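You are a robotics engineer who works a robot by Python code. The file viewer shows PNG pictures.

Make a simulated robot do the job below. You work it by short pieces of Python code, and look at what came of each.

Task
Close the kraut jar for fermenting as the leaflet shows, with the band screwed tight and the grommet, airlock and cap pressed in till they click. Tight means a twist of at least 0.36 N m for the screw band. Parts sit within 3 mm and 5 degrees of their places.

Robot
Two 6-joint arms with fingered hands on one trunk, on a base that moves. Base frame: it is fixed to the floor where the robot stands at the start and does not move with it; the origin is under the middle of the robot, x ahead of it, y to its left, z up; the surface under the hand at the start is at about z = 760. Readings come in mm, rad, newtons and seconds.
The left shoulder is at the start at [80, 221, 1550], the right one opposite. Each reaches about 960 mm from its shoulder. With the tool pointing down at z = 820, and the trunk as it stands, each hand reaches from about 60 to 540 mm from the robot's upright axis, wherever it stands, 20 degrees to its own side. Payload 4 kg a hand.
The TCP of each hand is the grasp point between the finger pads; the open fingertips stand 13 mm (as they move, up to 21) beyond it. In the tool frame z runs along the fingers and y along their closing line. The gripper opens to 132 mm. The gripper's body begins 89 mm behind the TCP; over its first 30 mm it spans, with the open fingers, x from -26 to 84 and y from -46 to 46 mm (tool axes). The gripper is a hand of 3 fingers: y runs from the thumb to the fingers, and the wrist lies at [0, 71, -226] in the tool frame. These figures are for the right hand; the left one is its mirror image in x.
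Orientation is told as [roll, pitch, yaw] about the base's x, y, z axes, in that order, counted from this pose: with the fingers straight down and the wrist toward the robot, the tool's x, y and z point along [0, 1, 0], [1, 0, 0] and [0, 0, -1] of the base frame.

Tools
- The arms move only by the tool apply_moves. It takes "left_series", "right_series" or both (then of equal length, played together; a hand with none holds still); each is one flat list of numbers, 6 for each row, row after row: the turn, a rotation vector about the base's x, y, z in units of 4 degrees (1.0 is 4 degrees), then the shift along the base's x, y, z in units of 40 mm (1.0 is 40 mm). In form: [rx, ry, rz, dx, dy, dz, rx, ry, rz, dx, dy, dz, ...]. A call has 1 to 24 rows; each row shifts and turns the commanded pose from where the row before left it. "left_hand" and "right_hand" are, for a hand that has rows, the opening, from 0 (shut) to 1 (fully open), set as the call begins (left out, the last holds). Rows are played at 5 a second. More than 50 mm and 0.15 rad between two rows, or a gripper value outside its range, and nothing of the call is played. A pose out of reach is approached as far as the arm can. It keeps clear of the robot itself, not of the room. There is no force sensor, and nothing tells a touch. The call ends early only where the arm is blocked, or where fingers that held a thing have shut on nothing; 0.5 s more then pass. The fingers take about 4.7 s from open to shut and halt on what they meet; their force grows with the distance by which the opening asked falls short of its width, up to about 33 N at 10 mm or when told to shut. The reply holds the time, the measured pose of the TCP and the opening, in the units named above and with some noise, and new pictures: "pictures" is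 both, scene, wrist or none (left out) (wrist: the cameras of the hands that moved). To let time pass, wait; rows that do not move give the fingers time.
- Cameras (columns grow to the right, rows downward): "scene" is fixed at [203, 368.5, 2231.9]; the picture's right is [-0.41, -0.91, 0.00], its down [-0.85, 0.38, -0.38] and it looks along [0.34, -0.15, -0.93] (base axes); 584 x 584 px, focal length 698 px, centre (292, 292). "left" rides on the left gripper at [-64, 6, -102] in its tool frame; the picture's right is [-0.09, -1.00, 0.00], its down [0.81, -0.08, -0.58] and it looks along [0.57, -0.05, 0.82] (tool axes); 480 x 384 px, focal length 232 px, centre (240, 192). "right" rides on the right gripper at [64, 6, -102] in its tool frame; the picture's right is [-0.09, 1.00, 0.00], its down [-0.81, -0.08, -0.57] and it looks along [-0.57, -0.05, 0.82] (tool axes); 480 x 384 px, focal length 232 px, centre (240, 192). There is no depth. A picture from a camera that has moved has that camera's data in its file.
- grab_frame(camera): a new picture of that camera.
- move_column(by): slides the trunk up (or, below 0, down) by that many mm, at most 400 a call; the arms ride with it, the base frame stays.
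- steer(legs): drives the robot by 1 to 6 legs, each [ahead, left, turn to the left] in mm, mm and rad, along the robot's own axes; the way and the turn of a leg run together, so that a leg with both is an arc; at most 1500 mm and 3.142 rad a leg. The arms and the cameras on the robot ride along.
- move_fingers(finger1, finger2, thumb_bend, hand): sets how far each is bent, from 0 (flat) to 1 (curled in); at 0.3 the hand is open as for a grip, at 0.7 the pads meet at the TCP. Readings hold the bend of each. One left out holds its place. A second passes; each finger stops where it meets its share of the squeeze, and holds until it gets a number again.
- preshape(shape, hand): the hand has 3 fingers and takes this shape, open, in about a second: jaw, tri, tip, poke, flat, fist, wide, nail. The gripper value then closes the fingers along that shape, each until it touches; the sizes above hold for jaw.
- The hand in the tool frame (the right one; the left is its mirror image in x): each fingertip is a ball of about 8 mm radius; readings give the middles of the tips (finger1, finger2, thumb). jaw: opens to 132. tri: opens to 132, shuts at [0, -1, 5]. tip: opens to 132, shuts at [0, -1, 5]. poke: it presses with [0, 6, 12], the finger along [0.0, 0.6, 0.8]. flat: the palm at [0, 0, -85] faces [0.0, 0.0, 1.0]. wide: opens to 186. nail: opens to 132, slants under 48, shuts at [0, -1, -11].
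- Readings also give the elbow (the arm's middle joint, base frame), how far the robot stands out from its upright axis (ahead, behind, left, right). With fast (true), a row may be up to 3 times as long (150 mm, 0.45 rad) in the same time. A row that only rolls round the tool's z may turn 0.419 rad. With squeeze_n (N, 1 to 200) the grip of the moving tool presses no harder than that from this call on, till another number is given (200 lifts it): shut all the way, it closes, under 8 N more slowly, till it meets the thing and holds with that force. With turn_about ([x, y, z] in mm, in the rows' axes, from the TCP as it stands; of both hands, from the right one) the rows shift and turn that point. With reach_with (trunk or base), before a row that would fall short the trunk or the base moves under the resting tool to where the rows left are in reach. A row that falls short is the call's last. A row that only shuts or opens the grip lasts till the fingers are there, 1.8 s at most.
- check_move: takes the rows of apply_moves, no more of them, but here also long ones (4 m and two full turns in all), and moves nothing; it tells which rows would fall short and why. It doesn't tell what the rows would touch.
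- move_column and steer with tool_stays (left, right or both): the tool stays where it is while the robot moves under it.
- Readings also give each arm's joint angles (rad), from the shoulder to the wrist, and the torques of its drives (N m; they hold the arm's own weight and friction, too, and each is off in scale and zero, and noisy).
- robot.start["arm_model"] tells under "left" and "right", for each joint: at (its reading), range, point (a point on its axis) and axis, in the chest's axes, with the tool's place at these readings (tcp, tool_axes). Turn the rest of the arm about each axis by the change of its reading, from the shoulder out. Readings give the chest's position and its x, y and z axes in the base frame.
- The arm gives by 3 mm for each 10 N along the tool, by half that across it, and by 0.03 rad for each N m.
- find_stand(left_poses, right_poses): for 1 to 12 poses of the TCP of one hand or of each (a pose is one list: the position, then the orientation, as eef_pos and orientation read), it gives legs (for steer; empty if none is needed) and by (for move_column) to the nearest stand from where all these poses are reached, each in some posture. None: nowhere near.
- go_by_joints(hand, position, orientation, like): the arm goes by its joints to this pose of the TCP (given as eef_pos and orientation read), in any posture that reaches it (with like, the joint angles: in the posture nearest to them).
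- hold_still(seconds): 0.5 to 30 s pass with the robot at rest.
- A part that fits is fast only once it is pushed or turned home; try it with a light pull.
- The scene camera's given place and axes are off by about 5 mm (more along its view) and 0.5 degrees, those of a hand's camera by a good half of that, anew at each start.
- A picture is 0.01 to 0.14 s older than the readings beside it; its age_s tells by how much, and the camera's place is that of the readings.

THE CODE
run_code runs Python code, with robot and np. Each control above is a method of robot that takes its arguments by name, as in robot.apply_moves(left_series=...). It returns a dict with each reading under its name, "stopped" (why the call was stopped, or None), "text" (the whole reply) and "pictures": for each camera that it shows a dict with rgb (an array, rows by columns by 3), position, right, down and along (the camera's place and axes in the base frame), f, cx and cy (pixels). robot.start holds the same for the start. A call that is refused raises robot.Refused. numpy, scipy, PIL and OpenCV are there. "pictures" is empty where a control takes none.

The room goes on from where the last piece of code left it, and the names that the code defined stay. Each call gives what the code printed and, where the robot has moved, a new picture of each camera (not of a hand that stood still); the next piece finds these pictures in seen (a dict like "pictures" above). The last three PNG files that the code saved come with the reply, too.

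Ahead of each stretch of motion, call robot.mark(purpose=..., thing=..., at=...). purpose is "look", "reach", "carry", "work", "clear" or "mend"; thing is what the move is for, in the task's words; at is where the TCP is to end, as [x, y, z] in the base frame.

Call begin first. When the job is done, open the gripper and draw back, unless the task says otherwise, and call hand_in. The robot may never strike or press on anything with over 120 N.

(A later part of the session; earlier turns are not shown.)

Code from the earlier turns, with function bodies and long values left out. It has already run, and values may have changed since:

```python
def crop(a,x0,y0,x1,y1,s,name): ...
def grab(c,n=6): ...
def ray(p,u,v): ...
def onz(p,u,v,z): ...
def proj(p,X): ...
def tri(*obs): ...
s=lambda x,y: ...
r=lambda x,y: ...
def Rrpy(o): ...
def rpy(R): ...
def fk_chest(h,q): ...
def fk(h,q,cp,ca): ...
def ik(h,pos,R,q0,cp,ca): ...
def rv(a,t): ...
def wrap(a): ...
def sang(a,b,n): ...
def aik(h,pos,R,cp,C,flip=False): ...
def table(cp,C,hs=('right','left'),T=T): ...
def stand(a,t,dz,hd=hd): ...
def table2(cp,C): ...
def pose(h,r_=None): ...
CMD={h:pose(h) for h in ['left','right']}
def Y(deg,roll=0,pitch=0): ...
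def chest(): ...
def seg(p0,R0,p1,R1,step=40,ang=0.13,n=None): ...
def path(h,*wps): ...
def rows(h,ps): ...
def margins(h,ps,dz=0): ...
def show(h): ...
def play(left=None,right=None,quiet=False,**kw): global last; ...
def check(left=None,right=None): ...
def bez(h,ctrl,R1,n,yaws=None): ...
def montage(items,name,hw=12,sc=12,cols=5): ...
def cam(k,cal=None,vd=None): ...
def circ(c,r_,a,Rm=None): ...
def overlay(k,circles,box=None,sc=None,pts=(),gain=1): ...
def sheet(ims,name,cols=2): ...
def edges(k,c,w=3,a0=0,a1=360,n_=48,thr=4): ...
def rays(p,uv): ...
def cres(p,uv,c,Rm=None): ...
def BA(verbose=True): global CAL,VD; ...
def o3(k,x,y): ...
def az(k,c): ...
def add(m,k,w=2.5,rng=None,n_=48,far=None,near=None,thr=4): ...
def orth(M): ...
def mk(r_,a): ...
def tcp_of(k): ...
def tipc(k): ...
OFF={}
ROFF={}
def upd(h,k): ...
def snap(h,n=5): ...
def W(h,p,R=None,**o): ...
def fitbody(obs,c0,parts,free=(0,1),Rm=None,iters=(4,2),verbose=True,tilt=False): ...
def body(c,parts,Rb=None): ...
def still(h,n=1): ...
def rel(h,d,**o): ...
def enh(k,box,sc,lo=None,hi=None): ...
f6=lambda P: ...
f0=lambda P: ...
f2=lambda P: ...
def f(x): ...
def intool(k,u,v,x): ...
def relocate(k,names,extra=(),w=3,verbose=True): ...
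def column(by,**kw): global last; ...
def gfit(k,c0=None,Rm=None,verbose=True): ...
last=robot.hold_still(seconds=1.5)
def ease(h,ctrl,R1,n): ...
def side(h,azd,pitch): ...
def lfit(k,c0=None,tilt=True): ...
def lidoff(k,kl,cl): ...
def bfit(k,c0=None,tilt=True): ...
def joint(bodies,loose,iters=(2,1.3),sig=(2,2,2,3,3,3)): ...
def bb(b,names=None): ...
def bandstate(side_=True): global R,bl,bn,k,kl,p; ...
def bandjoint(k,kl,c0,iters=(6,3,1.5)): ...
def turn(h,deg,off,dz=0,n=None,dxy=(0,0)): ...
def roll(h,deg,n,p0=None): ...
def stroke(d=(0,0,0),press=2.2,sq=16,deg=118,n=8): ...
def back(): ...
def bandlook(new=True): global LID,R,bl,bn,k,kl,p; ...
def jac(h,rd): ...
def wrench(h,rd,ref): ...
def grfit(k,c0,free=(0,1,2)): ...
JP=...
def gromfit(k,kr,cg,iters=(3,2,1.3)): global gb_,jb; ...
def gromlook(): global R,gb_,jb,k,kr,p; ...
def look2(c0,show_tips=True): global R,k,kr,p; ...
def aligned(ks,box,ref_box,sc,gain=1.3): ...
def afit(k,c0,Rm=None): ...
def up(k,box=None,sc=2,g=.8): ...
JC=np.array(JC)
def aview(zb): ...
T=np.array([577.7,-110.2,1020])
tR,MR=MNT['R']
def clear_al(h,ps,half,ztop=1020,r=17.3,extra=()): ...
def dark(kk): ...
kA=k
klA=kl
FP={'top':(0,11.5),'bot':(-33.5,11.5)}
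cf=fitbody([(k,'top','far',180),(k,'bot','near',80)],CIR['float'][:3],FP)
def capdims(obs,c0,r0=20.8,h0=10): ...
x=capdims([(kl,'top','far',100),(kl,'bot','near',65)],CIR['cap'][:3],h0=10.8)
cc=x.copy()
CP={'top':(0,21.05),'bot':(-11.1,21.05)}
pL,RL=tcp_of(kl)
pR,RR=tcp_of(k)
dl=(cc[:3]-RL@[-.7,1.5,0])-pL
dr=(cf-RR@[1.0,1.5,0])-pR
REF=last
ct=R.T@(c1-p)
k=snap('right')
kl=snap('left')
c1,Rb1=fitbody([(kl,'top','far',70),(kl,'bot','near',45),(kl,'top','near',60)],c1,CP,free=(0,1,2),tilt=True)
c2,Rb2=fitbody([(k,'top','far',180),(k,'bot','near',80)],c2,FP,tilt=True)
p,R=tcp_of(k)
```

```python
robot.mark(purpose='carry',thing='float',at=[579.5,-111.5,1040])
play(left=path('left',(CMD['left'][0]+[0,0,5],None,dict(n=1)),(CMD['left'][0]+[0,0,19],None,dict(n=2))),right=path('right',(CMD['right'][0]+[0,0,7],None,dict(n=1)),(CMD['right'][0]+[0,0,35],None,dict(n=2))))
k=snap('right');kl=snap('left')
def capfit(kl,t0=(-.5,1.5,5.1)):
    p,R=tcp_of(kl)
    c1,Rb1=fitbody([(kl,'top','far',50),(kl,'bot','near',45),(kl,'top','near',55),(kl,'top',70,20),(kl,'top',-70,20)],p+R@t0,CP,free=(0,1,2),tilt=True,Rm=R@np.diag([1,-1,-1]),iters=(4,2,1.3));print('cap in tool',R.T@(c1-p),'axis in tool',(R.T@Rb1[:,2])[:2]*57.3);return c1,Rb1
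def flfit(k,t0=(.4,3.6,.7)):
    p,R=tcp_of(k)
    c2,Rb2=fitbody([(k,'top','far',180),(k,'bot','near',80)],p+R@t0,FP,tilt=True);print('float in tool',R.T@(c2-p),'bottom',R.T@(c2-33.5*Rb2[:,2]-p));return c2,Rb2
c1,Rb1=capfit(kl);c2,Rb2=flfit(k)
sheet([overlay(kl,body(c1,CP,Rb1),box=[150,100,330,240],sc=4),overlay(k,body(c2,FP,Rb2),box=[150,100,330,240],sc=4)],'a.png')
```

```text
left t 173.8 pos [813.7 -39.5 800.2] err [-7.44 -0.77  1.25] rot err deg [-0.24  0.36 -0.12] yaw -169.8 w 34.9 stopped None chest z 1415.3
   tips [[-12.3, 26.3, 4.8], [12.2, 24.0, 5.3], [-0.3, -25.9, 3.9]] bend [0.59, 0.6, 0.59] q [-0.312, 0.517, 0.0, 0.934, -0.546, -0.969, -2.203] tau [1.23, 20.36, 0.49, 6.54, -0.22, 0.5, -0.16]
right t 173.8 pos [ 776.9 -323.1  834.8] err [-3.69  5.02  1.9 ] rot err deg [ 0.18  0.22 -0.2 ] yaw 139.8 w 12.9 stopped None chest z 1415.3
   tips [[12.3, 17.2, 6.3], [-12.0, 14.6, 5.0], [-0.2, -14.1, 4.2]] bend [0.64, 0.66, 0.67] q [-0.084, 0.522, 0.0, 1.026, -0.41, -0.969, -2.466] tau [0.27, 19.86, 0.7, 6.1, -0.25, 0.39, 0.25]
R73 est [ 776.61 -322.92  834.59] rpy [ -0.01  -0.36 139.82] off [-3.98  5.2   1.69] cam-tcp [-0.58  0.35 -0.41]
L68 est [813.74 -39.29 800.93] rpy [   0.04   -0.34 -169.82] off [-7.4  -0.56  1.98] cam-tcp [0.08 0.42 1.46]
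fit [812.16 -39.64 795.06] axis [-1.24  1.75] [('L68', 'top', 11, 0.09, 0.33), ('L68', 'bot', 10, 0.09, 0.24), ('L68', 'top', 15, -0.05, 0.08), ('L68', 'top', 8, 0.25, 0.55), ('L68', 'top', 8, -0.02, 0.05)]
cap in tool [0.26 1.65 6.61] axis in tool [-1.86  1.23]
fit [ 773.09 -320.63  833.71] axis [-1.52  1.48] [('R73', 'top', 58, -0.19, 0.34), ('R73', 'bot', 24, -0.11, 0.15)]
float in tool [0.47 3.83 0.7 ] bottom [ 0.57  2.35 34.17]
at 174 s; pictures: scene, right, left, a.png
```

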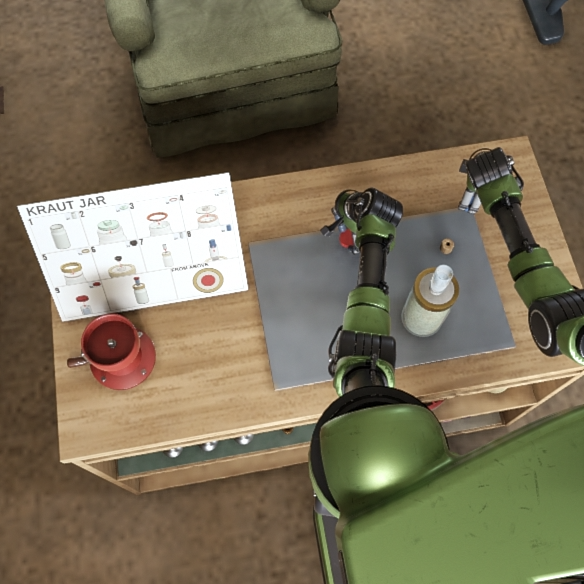

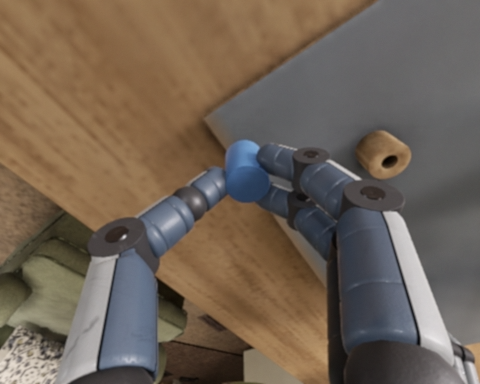

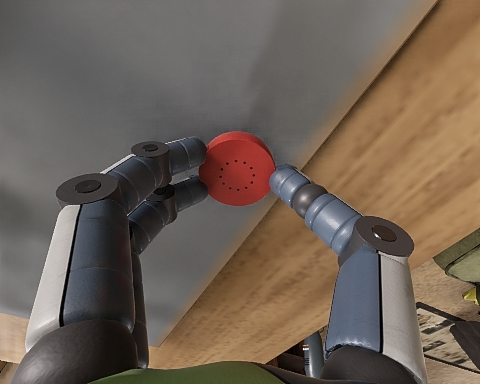

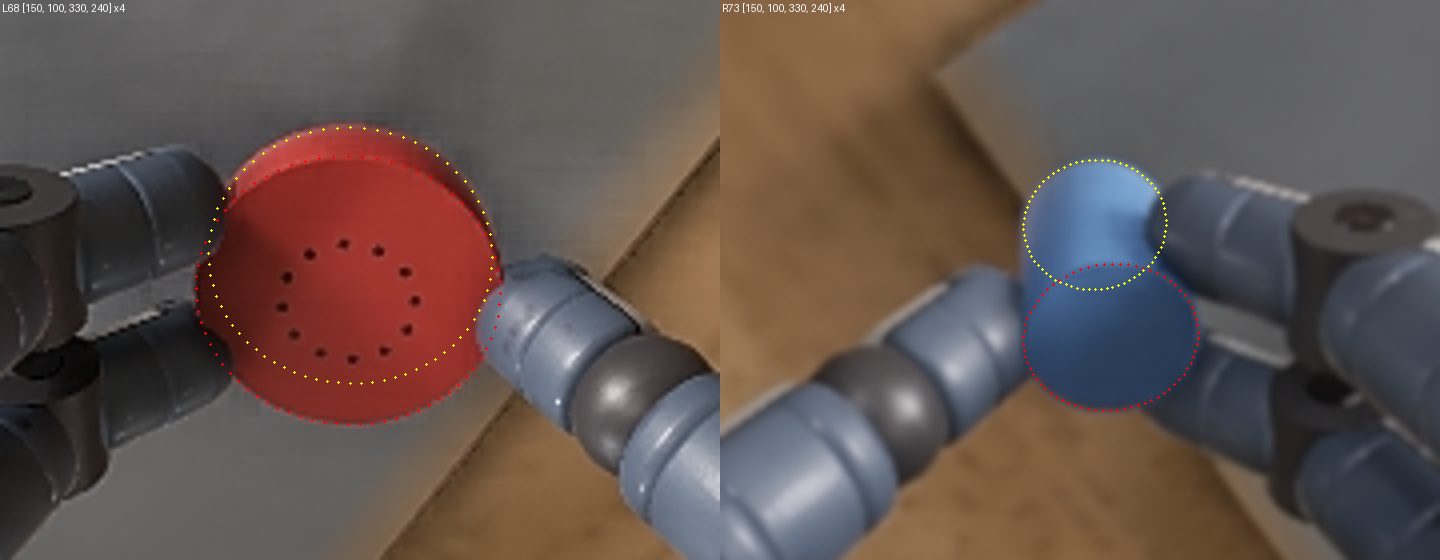

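```python
relocate(kA,['float','cap'])
JP['at']=(80.4,17.3);JP['ai']=(80.4,15.0)
ca=fitbody([(kA,'at','far',100)],JC,JP,iters=(4,2,1.3));cb=fitbody([(kA,'top',90,45),(kA,'top',-90,45),(kA,'in','near',120),(kA,'bot','near',60)],JC,JP)
cl=fitbody([(klA,'gb','near',80),(klA,'top','far',100),(klA,'bot','near',70)],JC,JP,free=(0,1,2))
sheet([overlay(kA,body(ca,{n:JP[n] for n in ['in','top','at','ai']}),sc=6),overlay(klA,body(cl,{n:JP[n] for n in ['in','top','at']}),sc=6)],'a.png')
RF=Y(150)@rv([1,0,0],np.radians(-2.5))
pF=np.array([577.8,-110,1022.3+9])-RF@[.57,2.35,34.2];print(pF)
OFF['right']=np.array([-6.0,4.3,2.3]);o=OFF['right'];p0=CMD['right'][0]
pr=ease('right',[p0+[0,0,130],p0+[-40,45,290],pF-o+[25,-28,35],pF-o],ROFF['right'].T@RF,17)
print(clear_al('right',pr,16,ztop=1023,extra=[([.5,2,34],12)]),margins('right',pr));print(np.round([p+o for p,_ in pr]))
check(right=pr)
```

```text
reloc R69 [-0.38  0.49  0.71 -1.16 -0.22  0.15] tcp [ 586.25 -116.76 1048.34] [ -0.43  -1.69 137.33] reading [-0.05  0.46 -0.44] [0.05, 0.11]
fit [ 577.5  -111.42  941.9 ] axis [0. 0.] [('R69', 'at', 33, 0.1, 0.11)]
fit [ 577.88 -111.88  941.9 ] axis [0. 0.] [('R69', 'top', 15, -0.11, 0.19), ('R69', 'top', 14, 0.29, 0.29), ('R69', 'in', 38, 0.0, 0.4), ('R69', 'bot', 17, 1.14, 1.18)]
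fit [ 576.88 -108.3   942.71] axis [0. 0.] [('L63', 'gb', 26, -0.42, 0.47), ('L63', 'top', 31, -0.17, 0.19), ('L63', 'bot', 23, 0.06, 0.14)]
[ 581.41 -111.43 1065.36]
[246. 244. 240. 232. 221. 204. 183. 158. 134. 109.  84.  57.  35.  17.   7.   1.  -4.] [0.51 0.46 0.42 0.38 0.35 0.32 0.3  0.29 0.28 0.26 0.2  0.16 0.13 0.12 0.12 0.12 0.13]
[[ 774. -323.  854.]
 [ 773. -322.  878.]
 [ 770. -319.  904.]
 [ 765. -313.  935.]
 [ 758. -305.  965.]
 [ 746. -292.  996.]
 [ 732. -277. 1023.]
 [ 715. -258. 1048.]
 [ 696. -237. 1065.]
 [ 675. -214. 1078.]
 [ 654. -191. 1085.]
 [ 634. -169. 1087.]
 [ 618. -152. 1085.]
 [ 603. -136. 1081.]
 [ 593. -124. 1076.]
 [ 586. -116. 1070.]
 [ 581. -111. 1065.]]
every row is in reach
right fingertips at the last pose, as now bent (base frame): [[561.0, -113.0, 1060.0], [574.0, -93.0, 1061.0], [594.0, -118.0, 1061.0]]
at 174 s; pictures: scene, a.png
```

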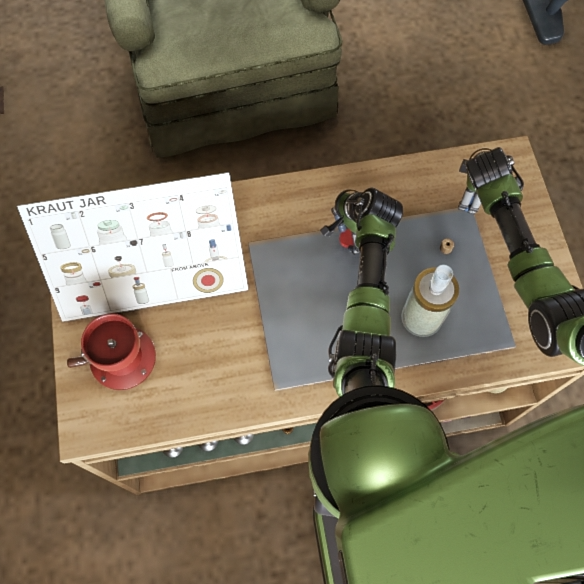

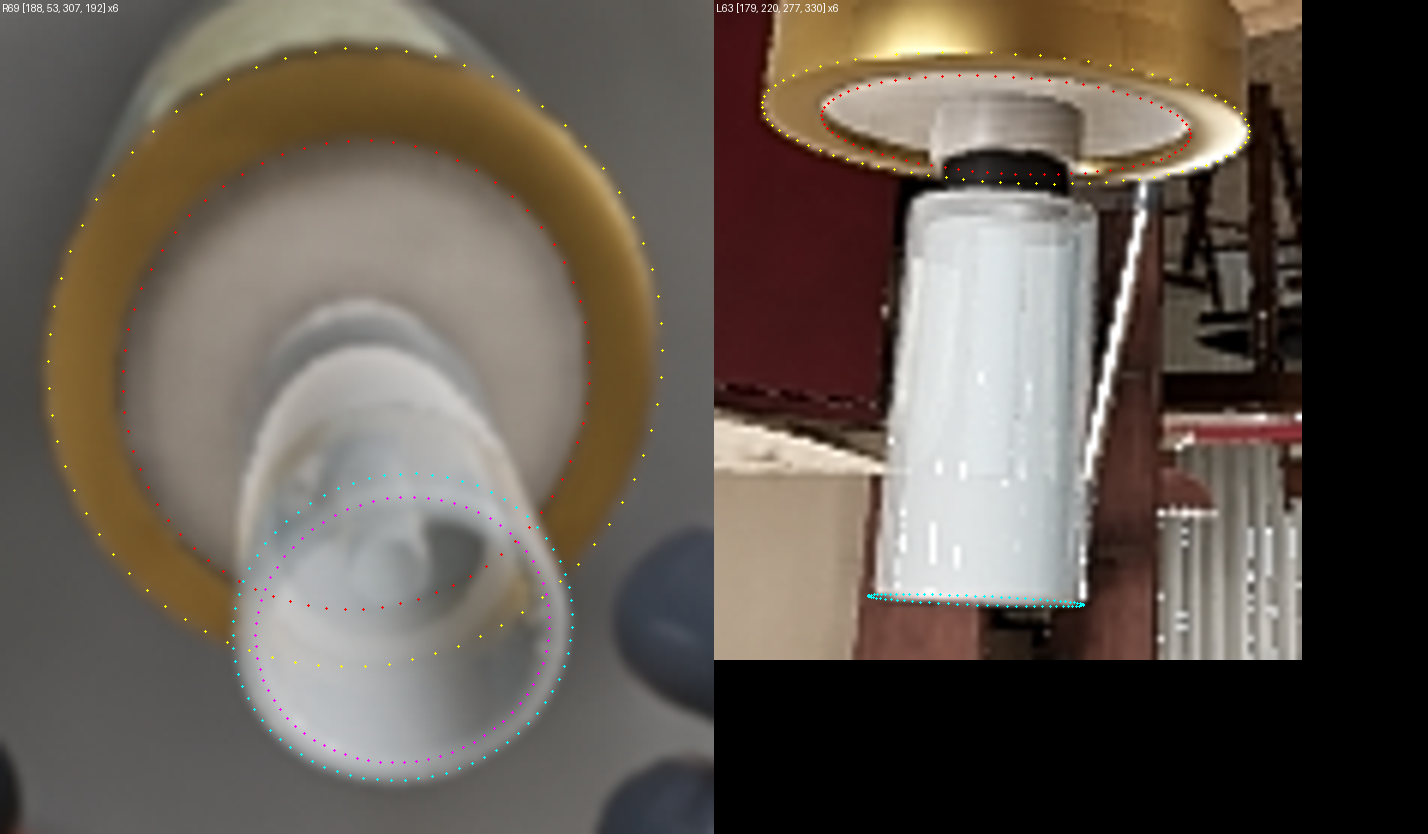

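```python
play(right=pr)
k=snap('right')
c2,Rb2=flfit(k)
cb=fitbody([(k,'top',90,45),(k,'top',-90,45),(k,'in','near',120)],JC,JP)
ca=fitbody([(k,'at',90,35),(k,'at',-90,35),(k,'ai','near',100)],cb,JP,iters=(2,1.3))
print('float bottom',c2-33.5*Rb2[:,2])
sheet([overlay(k,body(cb,{n:JP[n] for n in ['in','top','at','ai']})+body(c2,FP,Rb2),box=[175,50,300,210],sc=6),enh(k,[175,50,300,210],6)],'a.png')
```

```text
right t 177.8 pos [ 581.5 -111.8 1062.7] err [-5.91  3.93 -0.36] rot err deg [ 0.06  0.19 -0.12] yaw 150.1 w 12.9 stopped None chest z 1414.8
   tips [[12.3, 17.2, 6.3], [-12.0, 14.6, 5.0], [-0.2, -14.1, 4.2]] bend [0.64, 0.66, 0.67] q [-0.534, 0.232, 0.0, 2.201, -0.49, -1.902, -2.62] tau [1.24, 12.23, -0.37, 4.29, -0.16, 0.53, 0.35]
R74 est [ 581.43 -112.42 1064.05] rpy [  0.03  -2.33 150.09] off [-5.98  3.3   0.99] cam-tcp [-0.13 -1.25  2.71]
fit [ 577.71 -111.59 1064.85] axis [-0.53 -0.42] [('R74', 'top', 58, -0.19, 0.2), ('R74', 'bot', 23, -0.0, 0.17)]
float in tool [0.56 3.87 0.71] bottom [ 0.23  2.37 34.18]
fit [ 578.45 -112.08  941.9 ] axis [0. 0.] [('R74', 'top', 15, -0.17, 0.17), ('R74', 'top', 13, 0.02, 0.2), ('R74', 'in', 39, -0.18, 0.37)]
fit [ 578.27 -111.43  941.9 ] axis [0. 0.] [('R74', 'at', 10, 0.08, 0.1), ('R74', 'at', 6, 0.36, 0.58), ('R74', 'ai', 14, -0.31, 0.52)]
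float bottom [ 578.02 -111.35 1031.36]
at 178 s; pictures: scene, right, a.png
```

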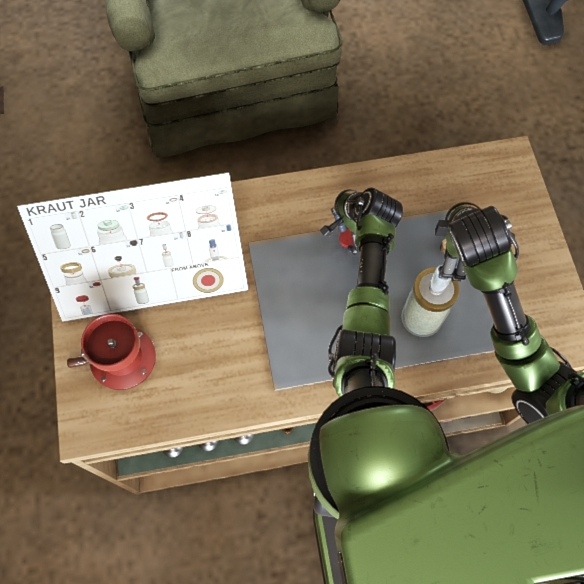

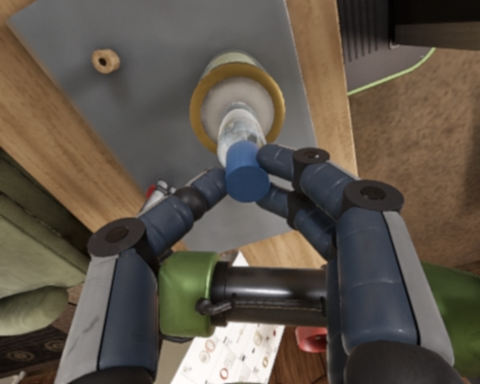

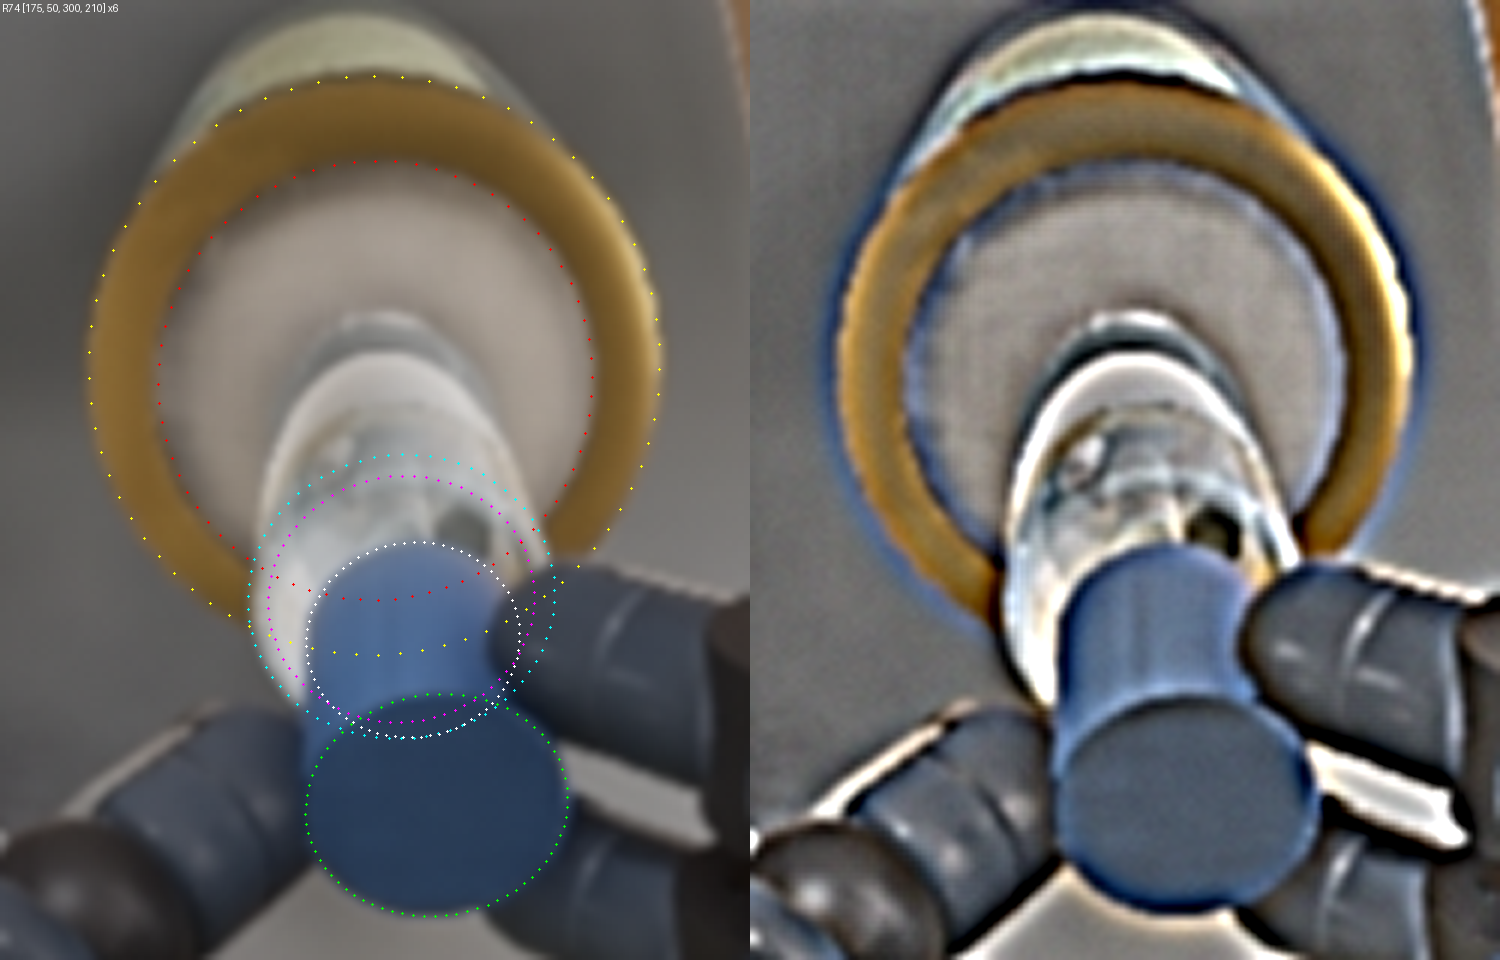

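```python
REF=last
play(right=rel('right',[0,-.4,-25],n=5))
print('wrench',wrench('right',last,REF))
k=snap('right')
c2,Rb2=flfit(k)
cb=fitbody([(k,'top',90,45),(k,'top',-90,45),(k,'in','near',120)],JC,JP)
print('float bottom',c2-33.5*Rb2[:,2])
sheet([overlay(k,body(cb,{n:JP[n] for n in ['in','top','at','ai']})+body(c2,FP,Rb2),box=[175,50,300,210],sc=6),enh(k,[175,50,300,210],6)],'a.png')
```

```text
right t 179.5 pos [ 581.6 -113.5 1040.2] err [-5.81  2.63  2.14] rot err deg [ 0.06  0.19 -0.12] yaw 150.1 w 12.3 stopped None chest z 1414.8
   tips [[12.3, 17.2, 6.3], [-11.9, 14.8, 3.6], [-0.2, -14.1, 4.2]] bend [0.65, 0.67, 0.67] q [-0.532, 0.187, 0.0, 2.175, -0.478, -1.84, -2.587] tau [1.04, 11.68, 0.42, 4.65, -0.35, 0.53, 0.32]
wrench [-2.5   0.05 -0.45 -0.21 -0.61 -0.01]
R75 est [ 581.08 -113.41 1040.58] rpy [  0.1   -2.36 150.09] off [-6.33  2.72  2.51] cam-tcp [-1.04  0.19  0.75]
fit [ 577.38 -112.31 1040.4 ] axis [ 0.64 -4.35] [('R75', 'top', 57, -0.02, 0.24), ('R75', 'bot', 11, 0.09, 0.23)]
float in tool [0.71 3.24 0.69] bottom [-1.35  3.44 34.12]
fit [ 576.91 -112.06  941.9 ] axis [0. 0.] [('R75', 'top', 15, -0.07, 0.14), ('R75', 'top', 14, 0.29, 0.41), ('R75', 'in', 38, -0.01, 0.17)]
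float bottom [ 577.   -109.76 1007.  ]
at 179 s; pictures: scene, right, a.png
```

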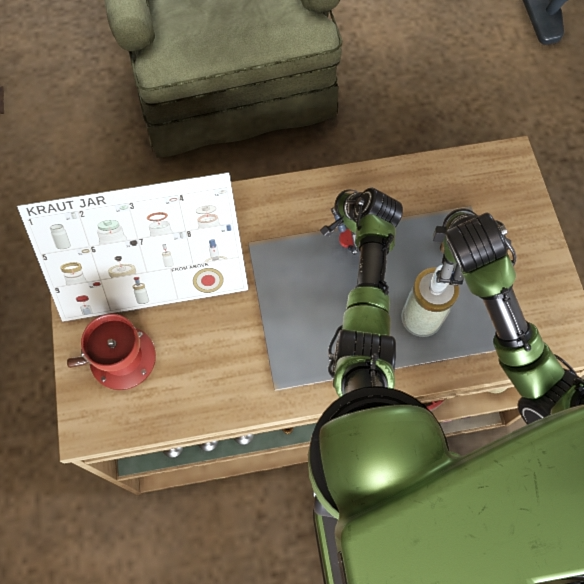

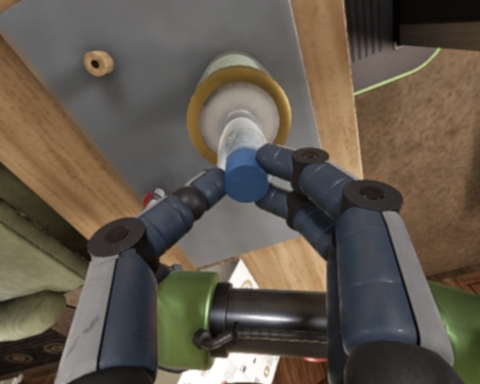

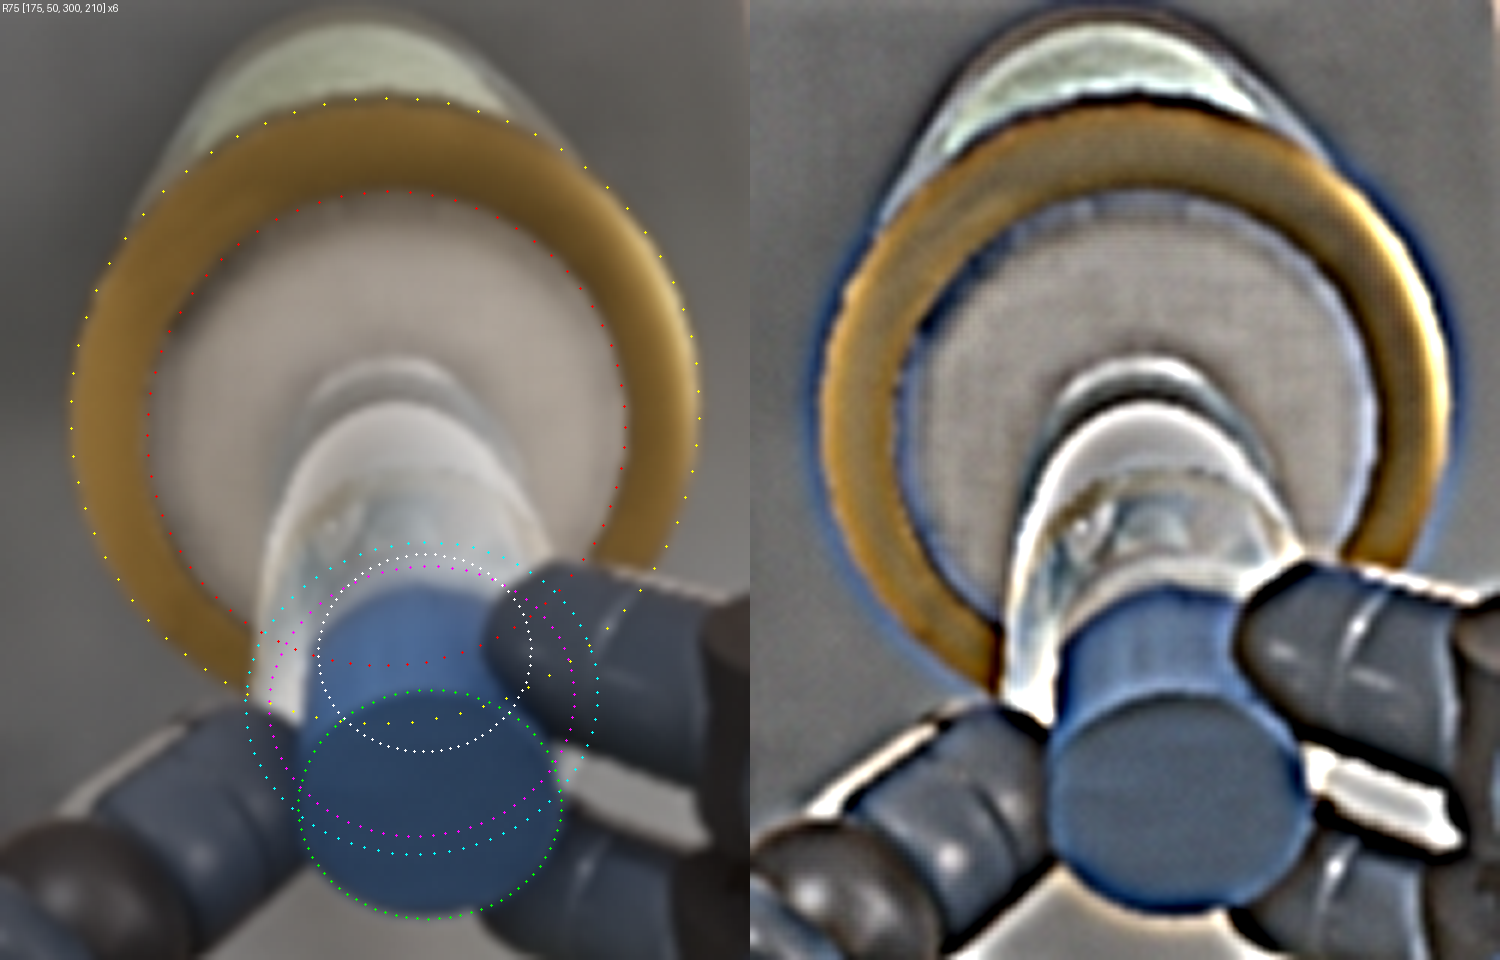

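```python
robot.mark(purpose='clear',thing='float',at=[520,-200,1010])
play(right=rel('right',[0,0,.8],n=1)*3,right_hand=0.26)
k=snap('right')
cb=fitbody([(k,'top',90,45),(k,'top',-90,45),(k,'in','near',120)],JC,JP)
sheet([overlay(k,body(cb,{n:JP[n] for n in ['in','top','at','ai']})+[[cb[0],cb[1],1006,11.5]],box=[175,50,300,210],sc=6),enh(k,[175,50,300,210],6)],'a.png')
```

```text
right t 181.0 pos [ 581.9 -113.4 1040.6] err [-5.51  2.73  1.74] rot err deg [ 0.06  0.19 -0.12] yaw 150.1 w 35.3 stopped None chest z 1414.8
   tips [[12.0, 25.2, 5.0], [-12.6, 23.6, 5.4], [-0.1, -26.0, 3.8]] bend [0.6, 0.6, 0.59] q [-0.532, 0.188, 0.0, 2.173, -0.478, -1.84, -2.587] tau [0.4, 12.02, 0.12, 4.86, -0.3, 0.45, 0.27]
R76 est [ 581.34 -113.31 1040.98] rpy [  0.09  -2.36 150.09] off [-6.07  2.82  2.12] cam-tcp [-1.12  0.19  0.76]
fit [ 577.   -112.09  941.9 ] axis [0. 0.] [('R76', 'top', 15, -0.03, 0.07), ('R76', 'top', 11, 0.24, 0.26), ('R76', 'in', 38, -0.08, 0.26)]
at 181 s; pictures: scene, right, a.png
```

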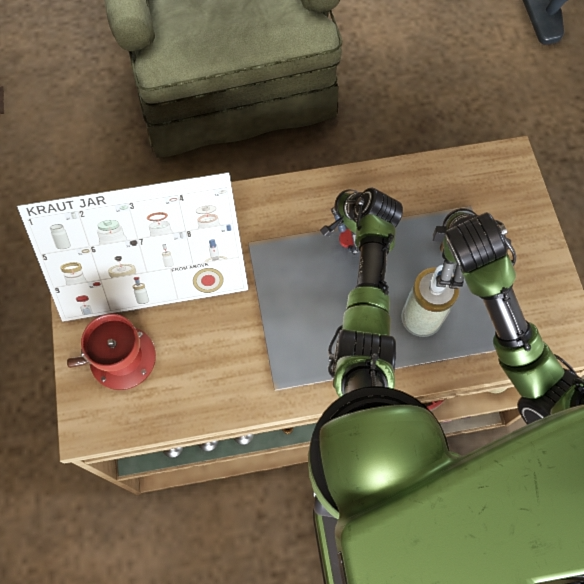

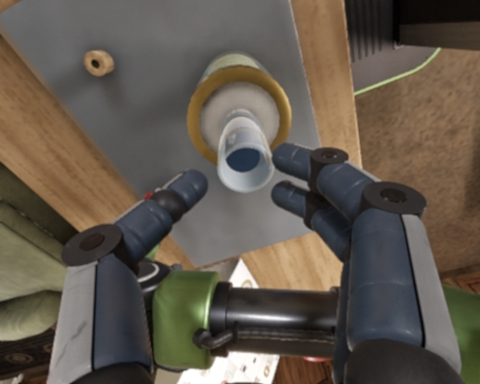

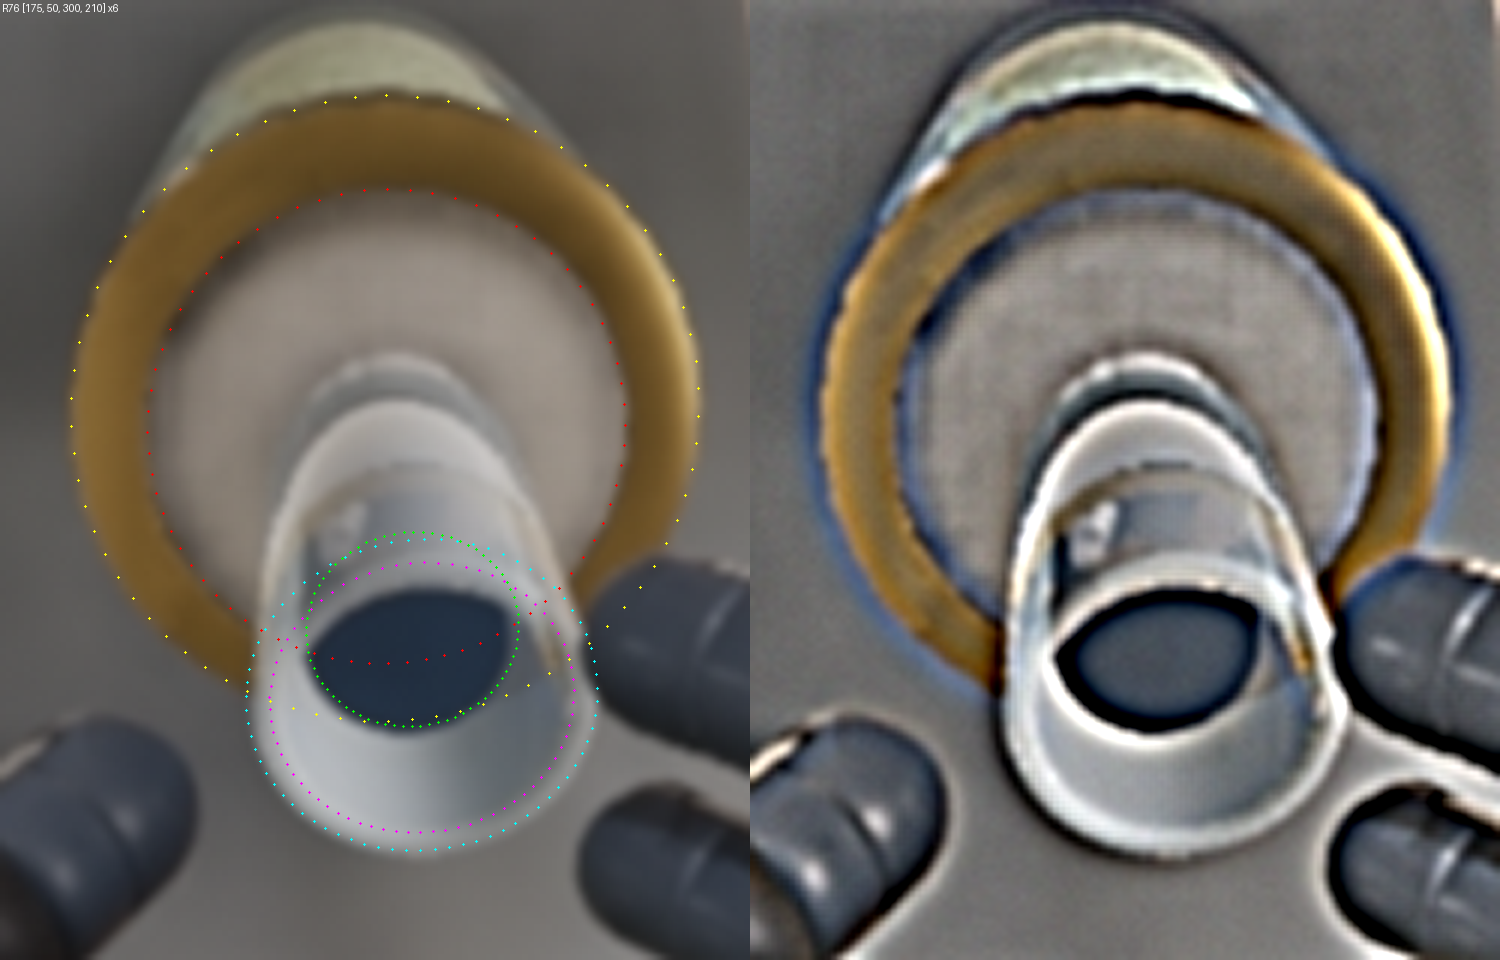

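```python
def obs_pose(azd,pitch,dist,el):
    Rr=side('left',azd,pitch);a=np.radians(azd);cp=T-dist*np.array([np.cos(a),np.sin(a),0])+[0,0,dist*np.tan(np.radians(el))]
    return cp-Rr@tR,Rr
po,Ro=obs_pose(55,64,210,10);print(po,po+Ro@[0,71,-226])
o=OFF['right'];p0=CMD['right'][0]
pr=ease('right',[p0+[0,0,22],po-o+[5,7,62],po-o],Ro,10)
print(clear_al('right',pr,26,ztop=1023),margins('right',pr))
RC=Y(-175);tcap=np.array([-.5,1.5,5.1])
pC=np.array([577.7,-110.4,1022.3+9+11.1])-RC@tcap;print(pC,pC+RC@[0,71,-226])
OFF['left']=np.array([-5.8,0,1.0]);o=OFF['left'];p0=CMD['left'][0]
pl=ease('left',[p0+[0,0,130],p0+[-40,15,300],pC-o+[40,12,35],pC-o],ROFF['left'].T@RC,20)
print(clear_al('left',pl,26,ztop=1023),margins('left',pl))
print('wrists',np.round([np.linalg.norm((a[0]+a[1]@[0,71,-226])-(b[0]+b[1]@[0,71,-226])) for a,b in zip(pl,pr+[pr[-1]]*10)]))
print(np.round([p+o for p,_ in pl]))
check(left=pl,right=pr+[pr[-1]]*10)
```

```text
[ 520.73 -202.02  993.68] [ 405.74 -242.45 1196.8 ]
[10. 14. 17. 21. 27. 39. 51. 62. 68. 71.] [0.2  0.2  0.22 0.25 0.21 0.17 0.15 0.15 0.17 0.19]
[ 579.24 -110.77 1047.5 ] [ 508.51 -116.96 1273.5 ]
[195. 194. 192. 189. 183. 175. 165. 151. 134. 115.  96.  75.  58.  43.  32.  27.  23.  19.  15.  13.] [0.6  0.69 0.7  0.65 0.61 0.57 0.54 0.52 0.45 0.39 0.33 0.27 0.23 0.2  0.18 0.16 0.15 0.15 0.15 0.15]
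wrists [322. 318. 316. 316. 317. 322. 327. 330. 328. 323. 307. 288. 270. 253. 235. 218. 205. 194. 186. 180.]
[[ 815.  -39.  816.]
 [ 814.  -38.  835.]
 [ 812.  -38.  856.]
 [ 809.  -38.  880.]
 [ 803.  -38.  909.]
 [ 795.  -39.  937.]
 [ 785.  -40.  963.]
 [ 772.  -43.  989.]
 [ 755.  -47. 1013.]
 [ 737.  -53. 1031.]
 [ 717.  -59. 1046.]
 [ 694.  -67. 1057.]
 [ 673.  -75. 1064.]
 [ 653.  -82. 1067.]
 [ 634.  -90. 1067.]
 [ 616.  -97. 1064.]
 [ 603. -102. 1060.]
 [ 592. -106. 1056.]
 [ 585. -109. 1052.]
 [ 579. -111. 1047.]]
every row is in reach
left fingertips at the last pose, as now bent (base frame): [[552.0, -102.0, 1043.0], [556.0, -125.0, 1043.0], [603.0, -109.0, 1044.0]]
right fingertips at the last pose, as now bent (base frame): [[496.0, -193.0, 984.0], [509.0, -176.0, 994.0], [543.0, -213.0, 990.0]]
at 181 s; pictures: scene
```

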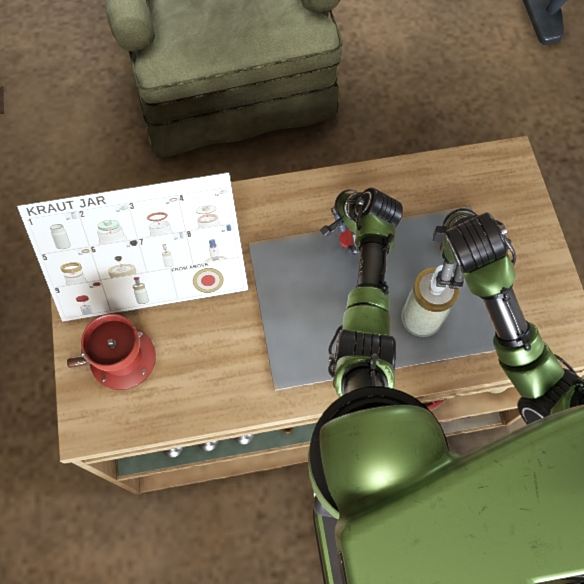

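```python
robot.mark(purpose='carry',thing='cap',at=[579.2,-110.8,1030])
play(left=pl,right=pr,right_hand=0.5)
k=snap('right');kl=snap('left')
c1,Rb1=capfit(kl)
up(k).save('a.png');up(kl,[140,50,340,250],5).save('b.png')
```

```text
left t 185.6 pos [ 578.4 -111.8 1048.3] err [-6.64 -1.03  1.8 ] rot err deg [-0.12  0.53 -0.1 ] yaw -175.0 w 34.9 stopped None chest z 1415.0
   tips [[-12.3, 26.3, 4.8], [12.2, 24.0, 5.3], [-0.3, -25.9, 3.9]] bend [0.59, 0.6, 0.59] q [-0.749, 0.314, 0.0, 2.002, -0.639, -1.876, -2.396] tau [1.8, 15.55, 0.57, 5.3, -0.14, 0.63, -0.17]
right t 185.6 pos [ 521.3 -200.4  993.2] err [-5.5   4.44  1.64] rot err deg [ 0.06 -0.04  0.07] yaw 145.1 w 65.6 stopped None chest z 1415.0
   tips [[11.8, 41.0, 5.0], [-12.4, 40.4, 5.0], [-0.5, -42.2, 4.1]] bend [0.5, 0.5, 0.5] q [-0.03, -0.265, 0.0, 2.412, 0.065, -1.339, -2.567] tau [0.99, 4.8, 0.33, 5.67, 0.06, 0.59, 0.29]
R77 est [ 521.59 -200.98  993.48] rpy [-26.04  -0.02 145.13] off [-5.2   3.86  1.92] cam-tcp [ 0.59 -1.16  0.56]
L69 est [ 577.96 -112.5  1047.79] rpy [  -0.18   -0.15 -174.89] off [-7.08 -1.73  1.29] cam-tcp [-0.89 -1.39 -1.01]
fit [ 575.89 -112.75 1042.04] axis [-0.79  0.45] [('L69', 'top', 13, -0.05, 0.26), ('L69', 'bot', 9, 0.13, 0.37), ('L69', 'top', 13, 0.04, 0.06), ('L69', 'top', 8, 0.04, 0.12), ('L69', 'top', 8, 0.0, 0.04)]
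cap in tool [-0.58  1.56  5.25] axis in tool [-0.7   0.87]
at 186 s; pictures: scene, right, left, a.png, b.png
```

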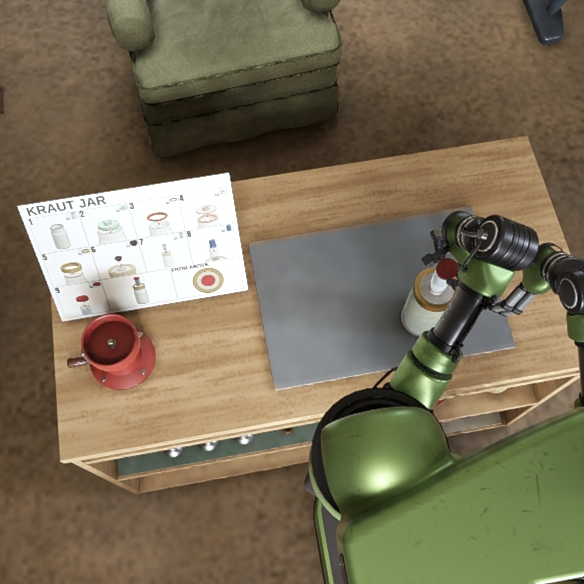

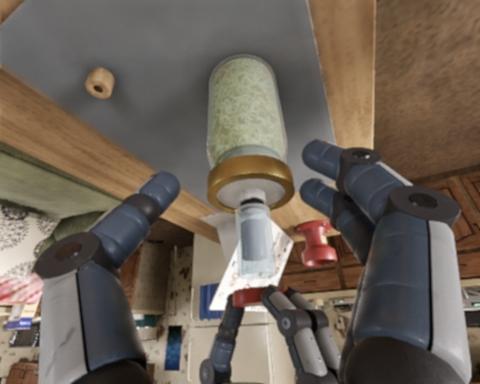

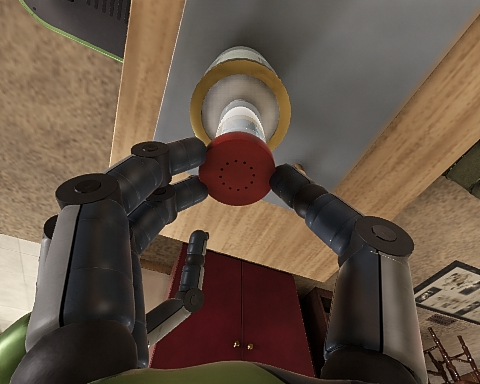

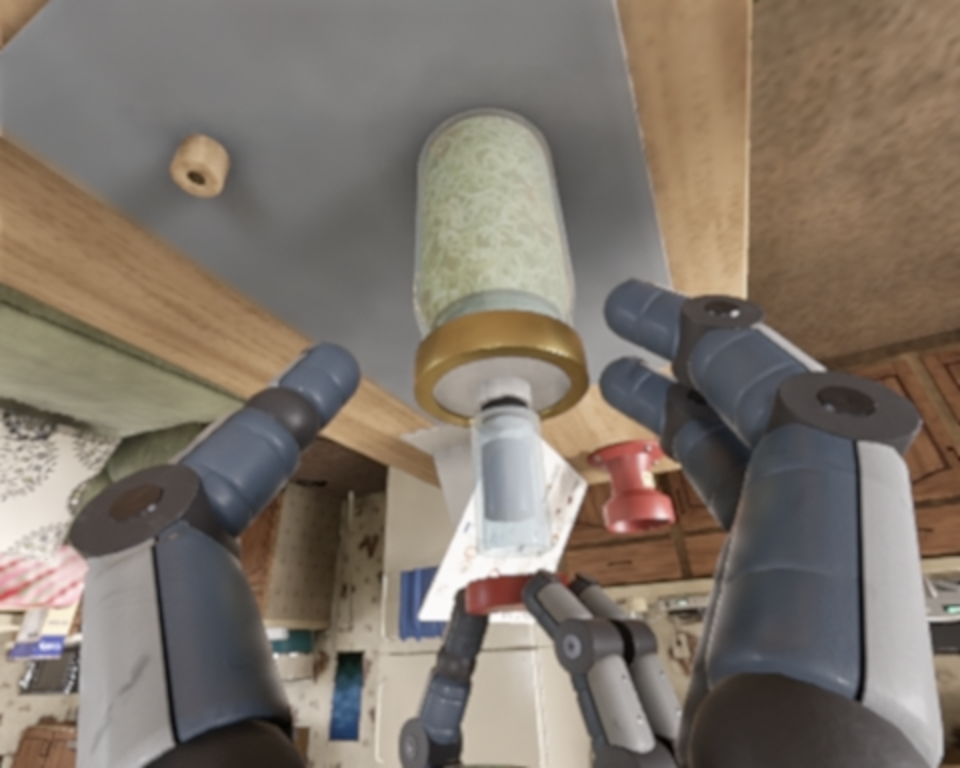

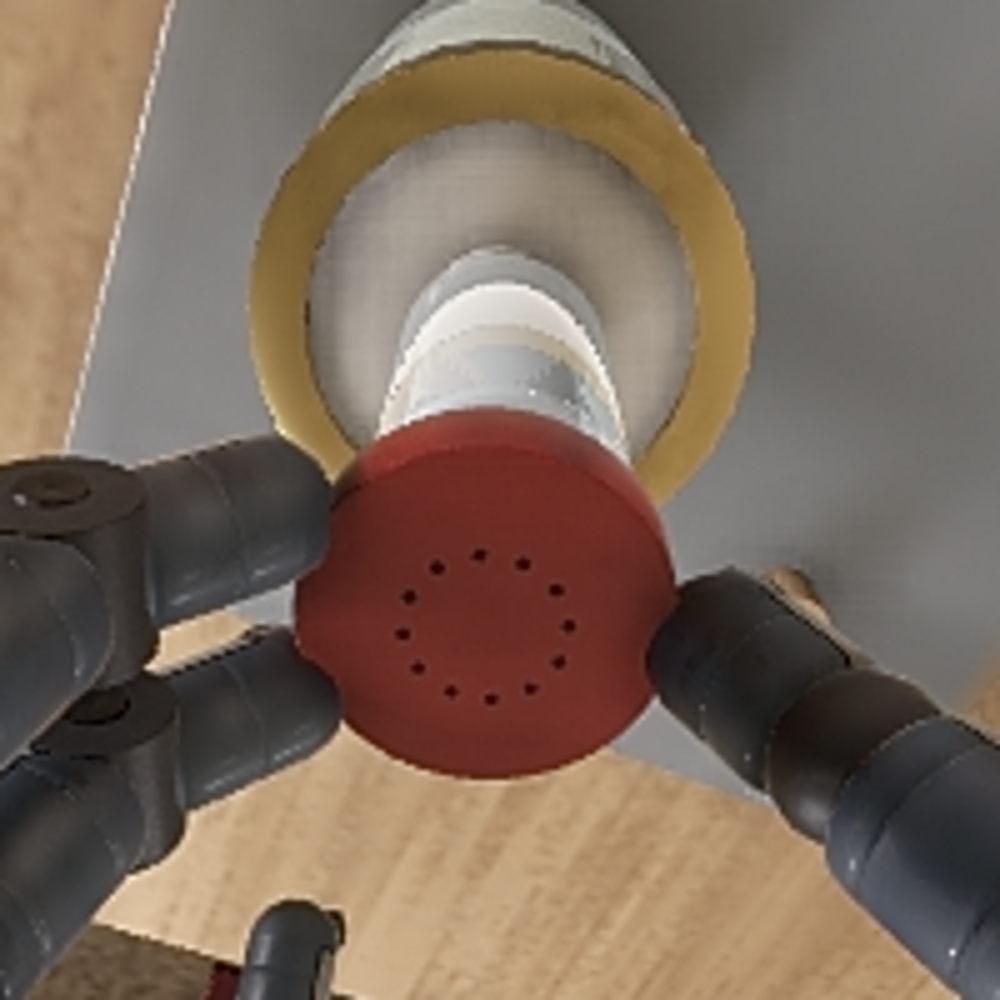

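```python
JP['ab']=(17.3,17.3)
def capview():
    global cjl,cjr,c1,Rb1
    c1,Rb1=capfit(kl)
    cjl=fitbody([(kl,'top',80,40),(kl,'top',-80,40),(kl,'in','near',120)],JC,JP,free=(0,1,2))
    cjl2=fitbody([(kl,'top',80,40),(kl,'top',-80,40),(kl,'in','near',120)],JC,JP)
    cjr=fitbody([(k,'top',90,40),(k,'top',-90,40),(k,'in','near',100),(k,'bot','near',70)],JC,JP,free=(0,1,2))
    print('left view: cap - jar',c1-cjl,c1-cjl2)
    dz=c1[2]-cjl2[2]
    im1=overlay(kl,body(cjl2,{n:JP[n] for n in ['in','top','ab','at']})+body(cjl2+[0,0,dz],CP),box=[185,55,300,215],sc=6)
    im2=overlay(k,body(cjr,{n:JP[n] for n in ['in','top','ab','at']})+body(cjr+[0,0,dz],CP),box=[215,190,300,315],sc=8)
    sheet([im1,im2],'a.png')
capview()
sheet([up(k,[225,190,290,315],9,1.3),enh(k,[225,190,290,315],9)],'b.png')
```

```text
fit [ 575.89 -112.75 1042.04] axis [-0.79  0.45] [('L69', 'top', 13, -0.05, 0.26), ('L69', 'bot', 9, 0.13, 0.37), ('L69', 'top', 13, 0.04, 0.06), ('L69', 'top', 8, 0.04, 0.12), ('L69', 'top', 8, 0.0, 0.04)]
cap in tool [-0.58  1.56  5.25] axis in tool [-0.7   0.87]
fit [ 577.07 -110.33  940.32] axis [0. 0.] [('L69', 'top', 13, 0.28, 0.42), ('L69', 'top', 13, 0.19, 0.42), ('L69', 'in', 40, -0.2, 0.38)]
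fit [ 576.87 -110.13  941.9 ] axis [0. 0.] [('L69', 'top', 13, 0.82, 0.82), ('L69', 'top', 13, 0.29, 0.29), ('L69', 'in', 40, -0.1, 0.39)]
fit [ 579.43 -111.06  939.61] axis [0. 0.] [('R77', 'top', 12, -0.11, 0.12), ('R77', 'top', 12, -0.27, 0.32), ('R77', 'in', 33, -0.65, 0.65), ('R77', 'bot', 22, 0.33, 0.33)]
left view: cap - jar [ -1.18  -2.42 101.73] [ -0.98  -2.62 100.14]
at 186 s; pictures: a.png, b.png
```

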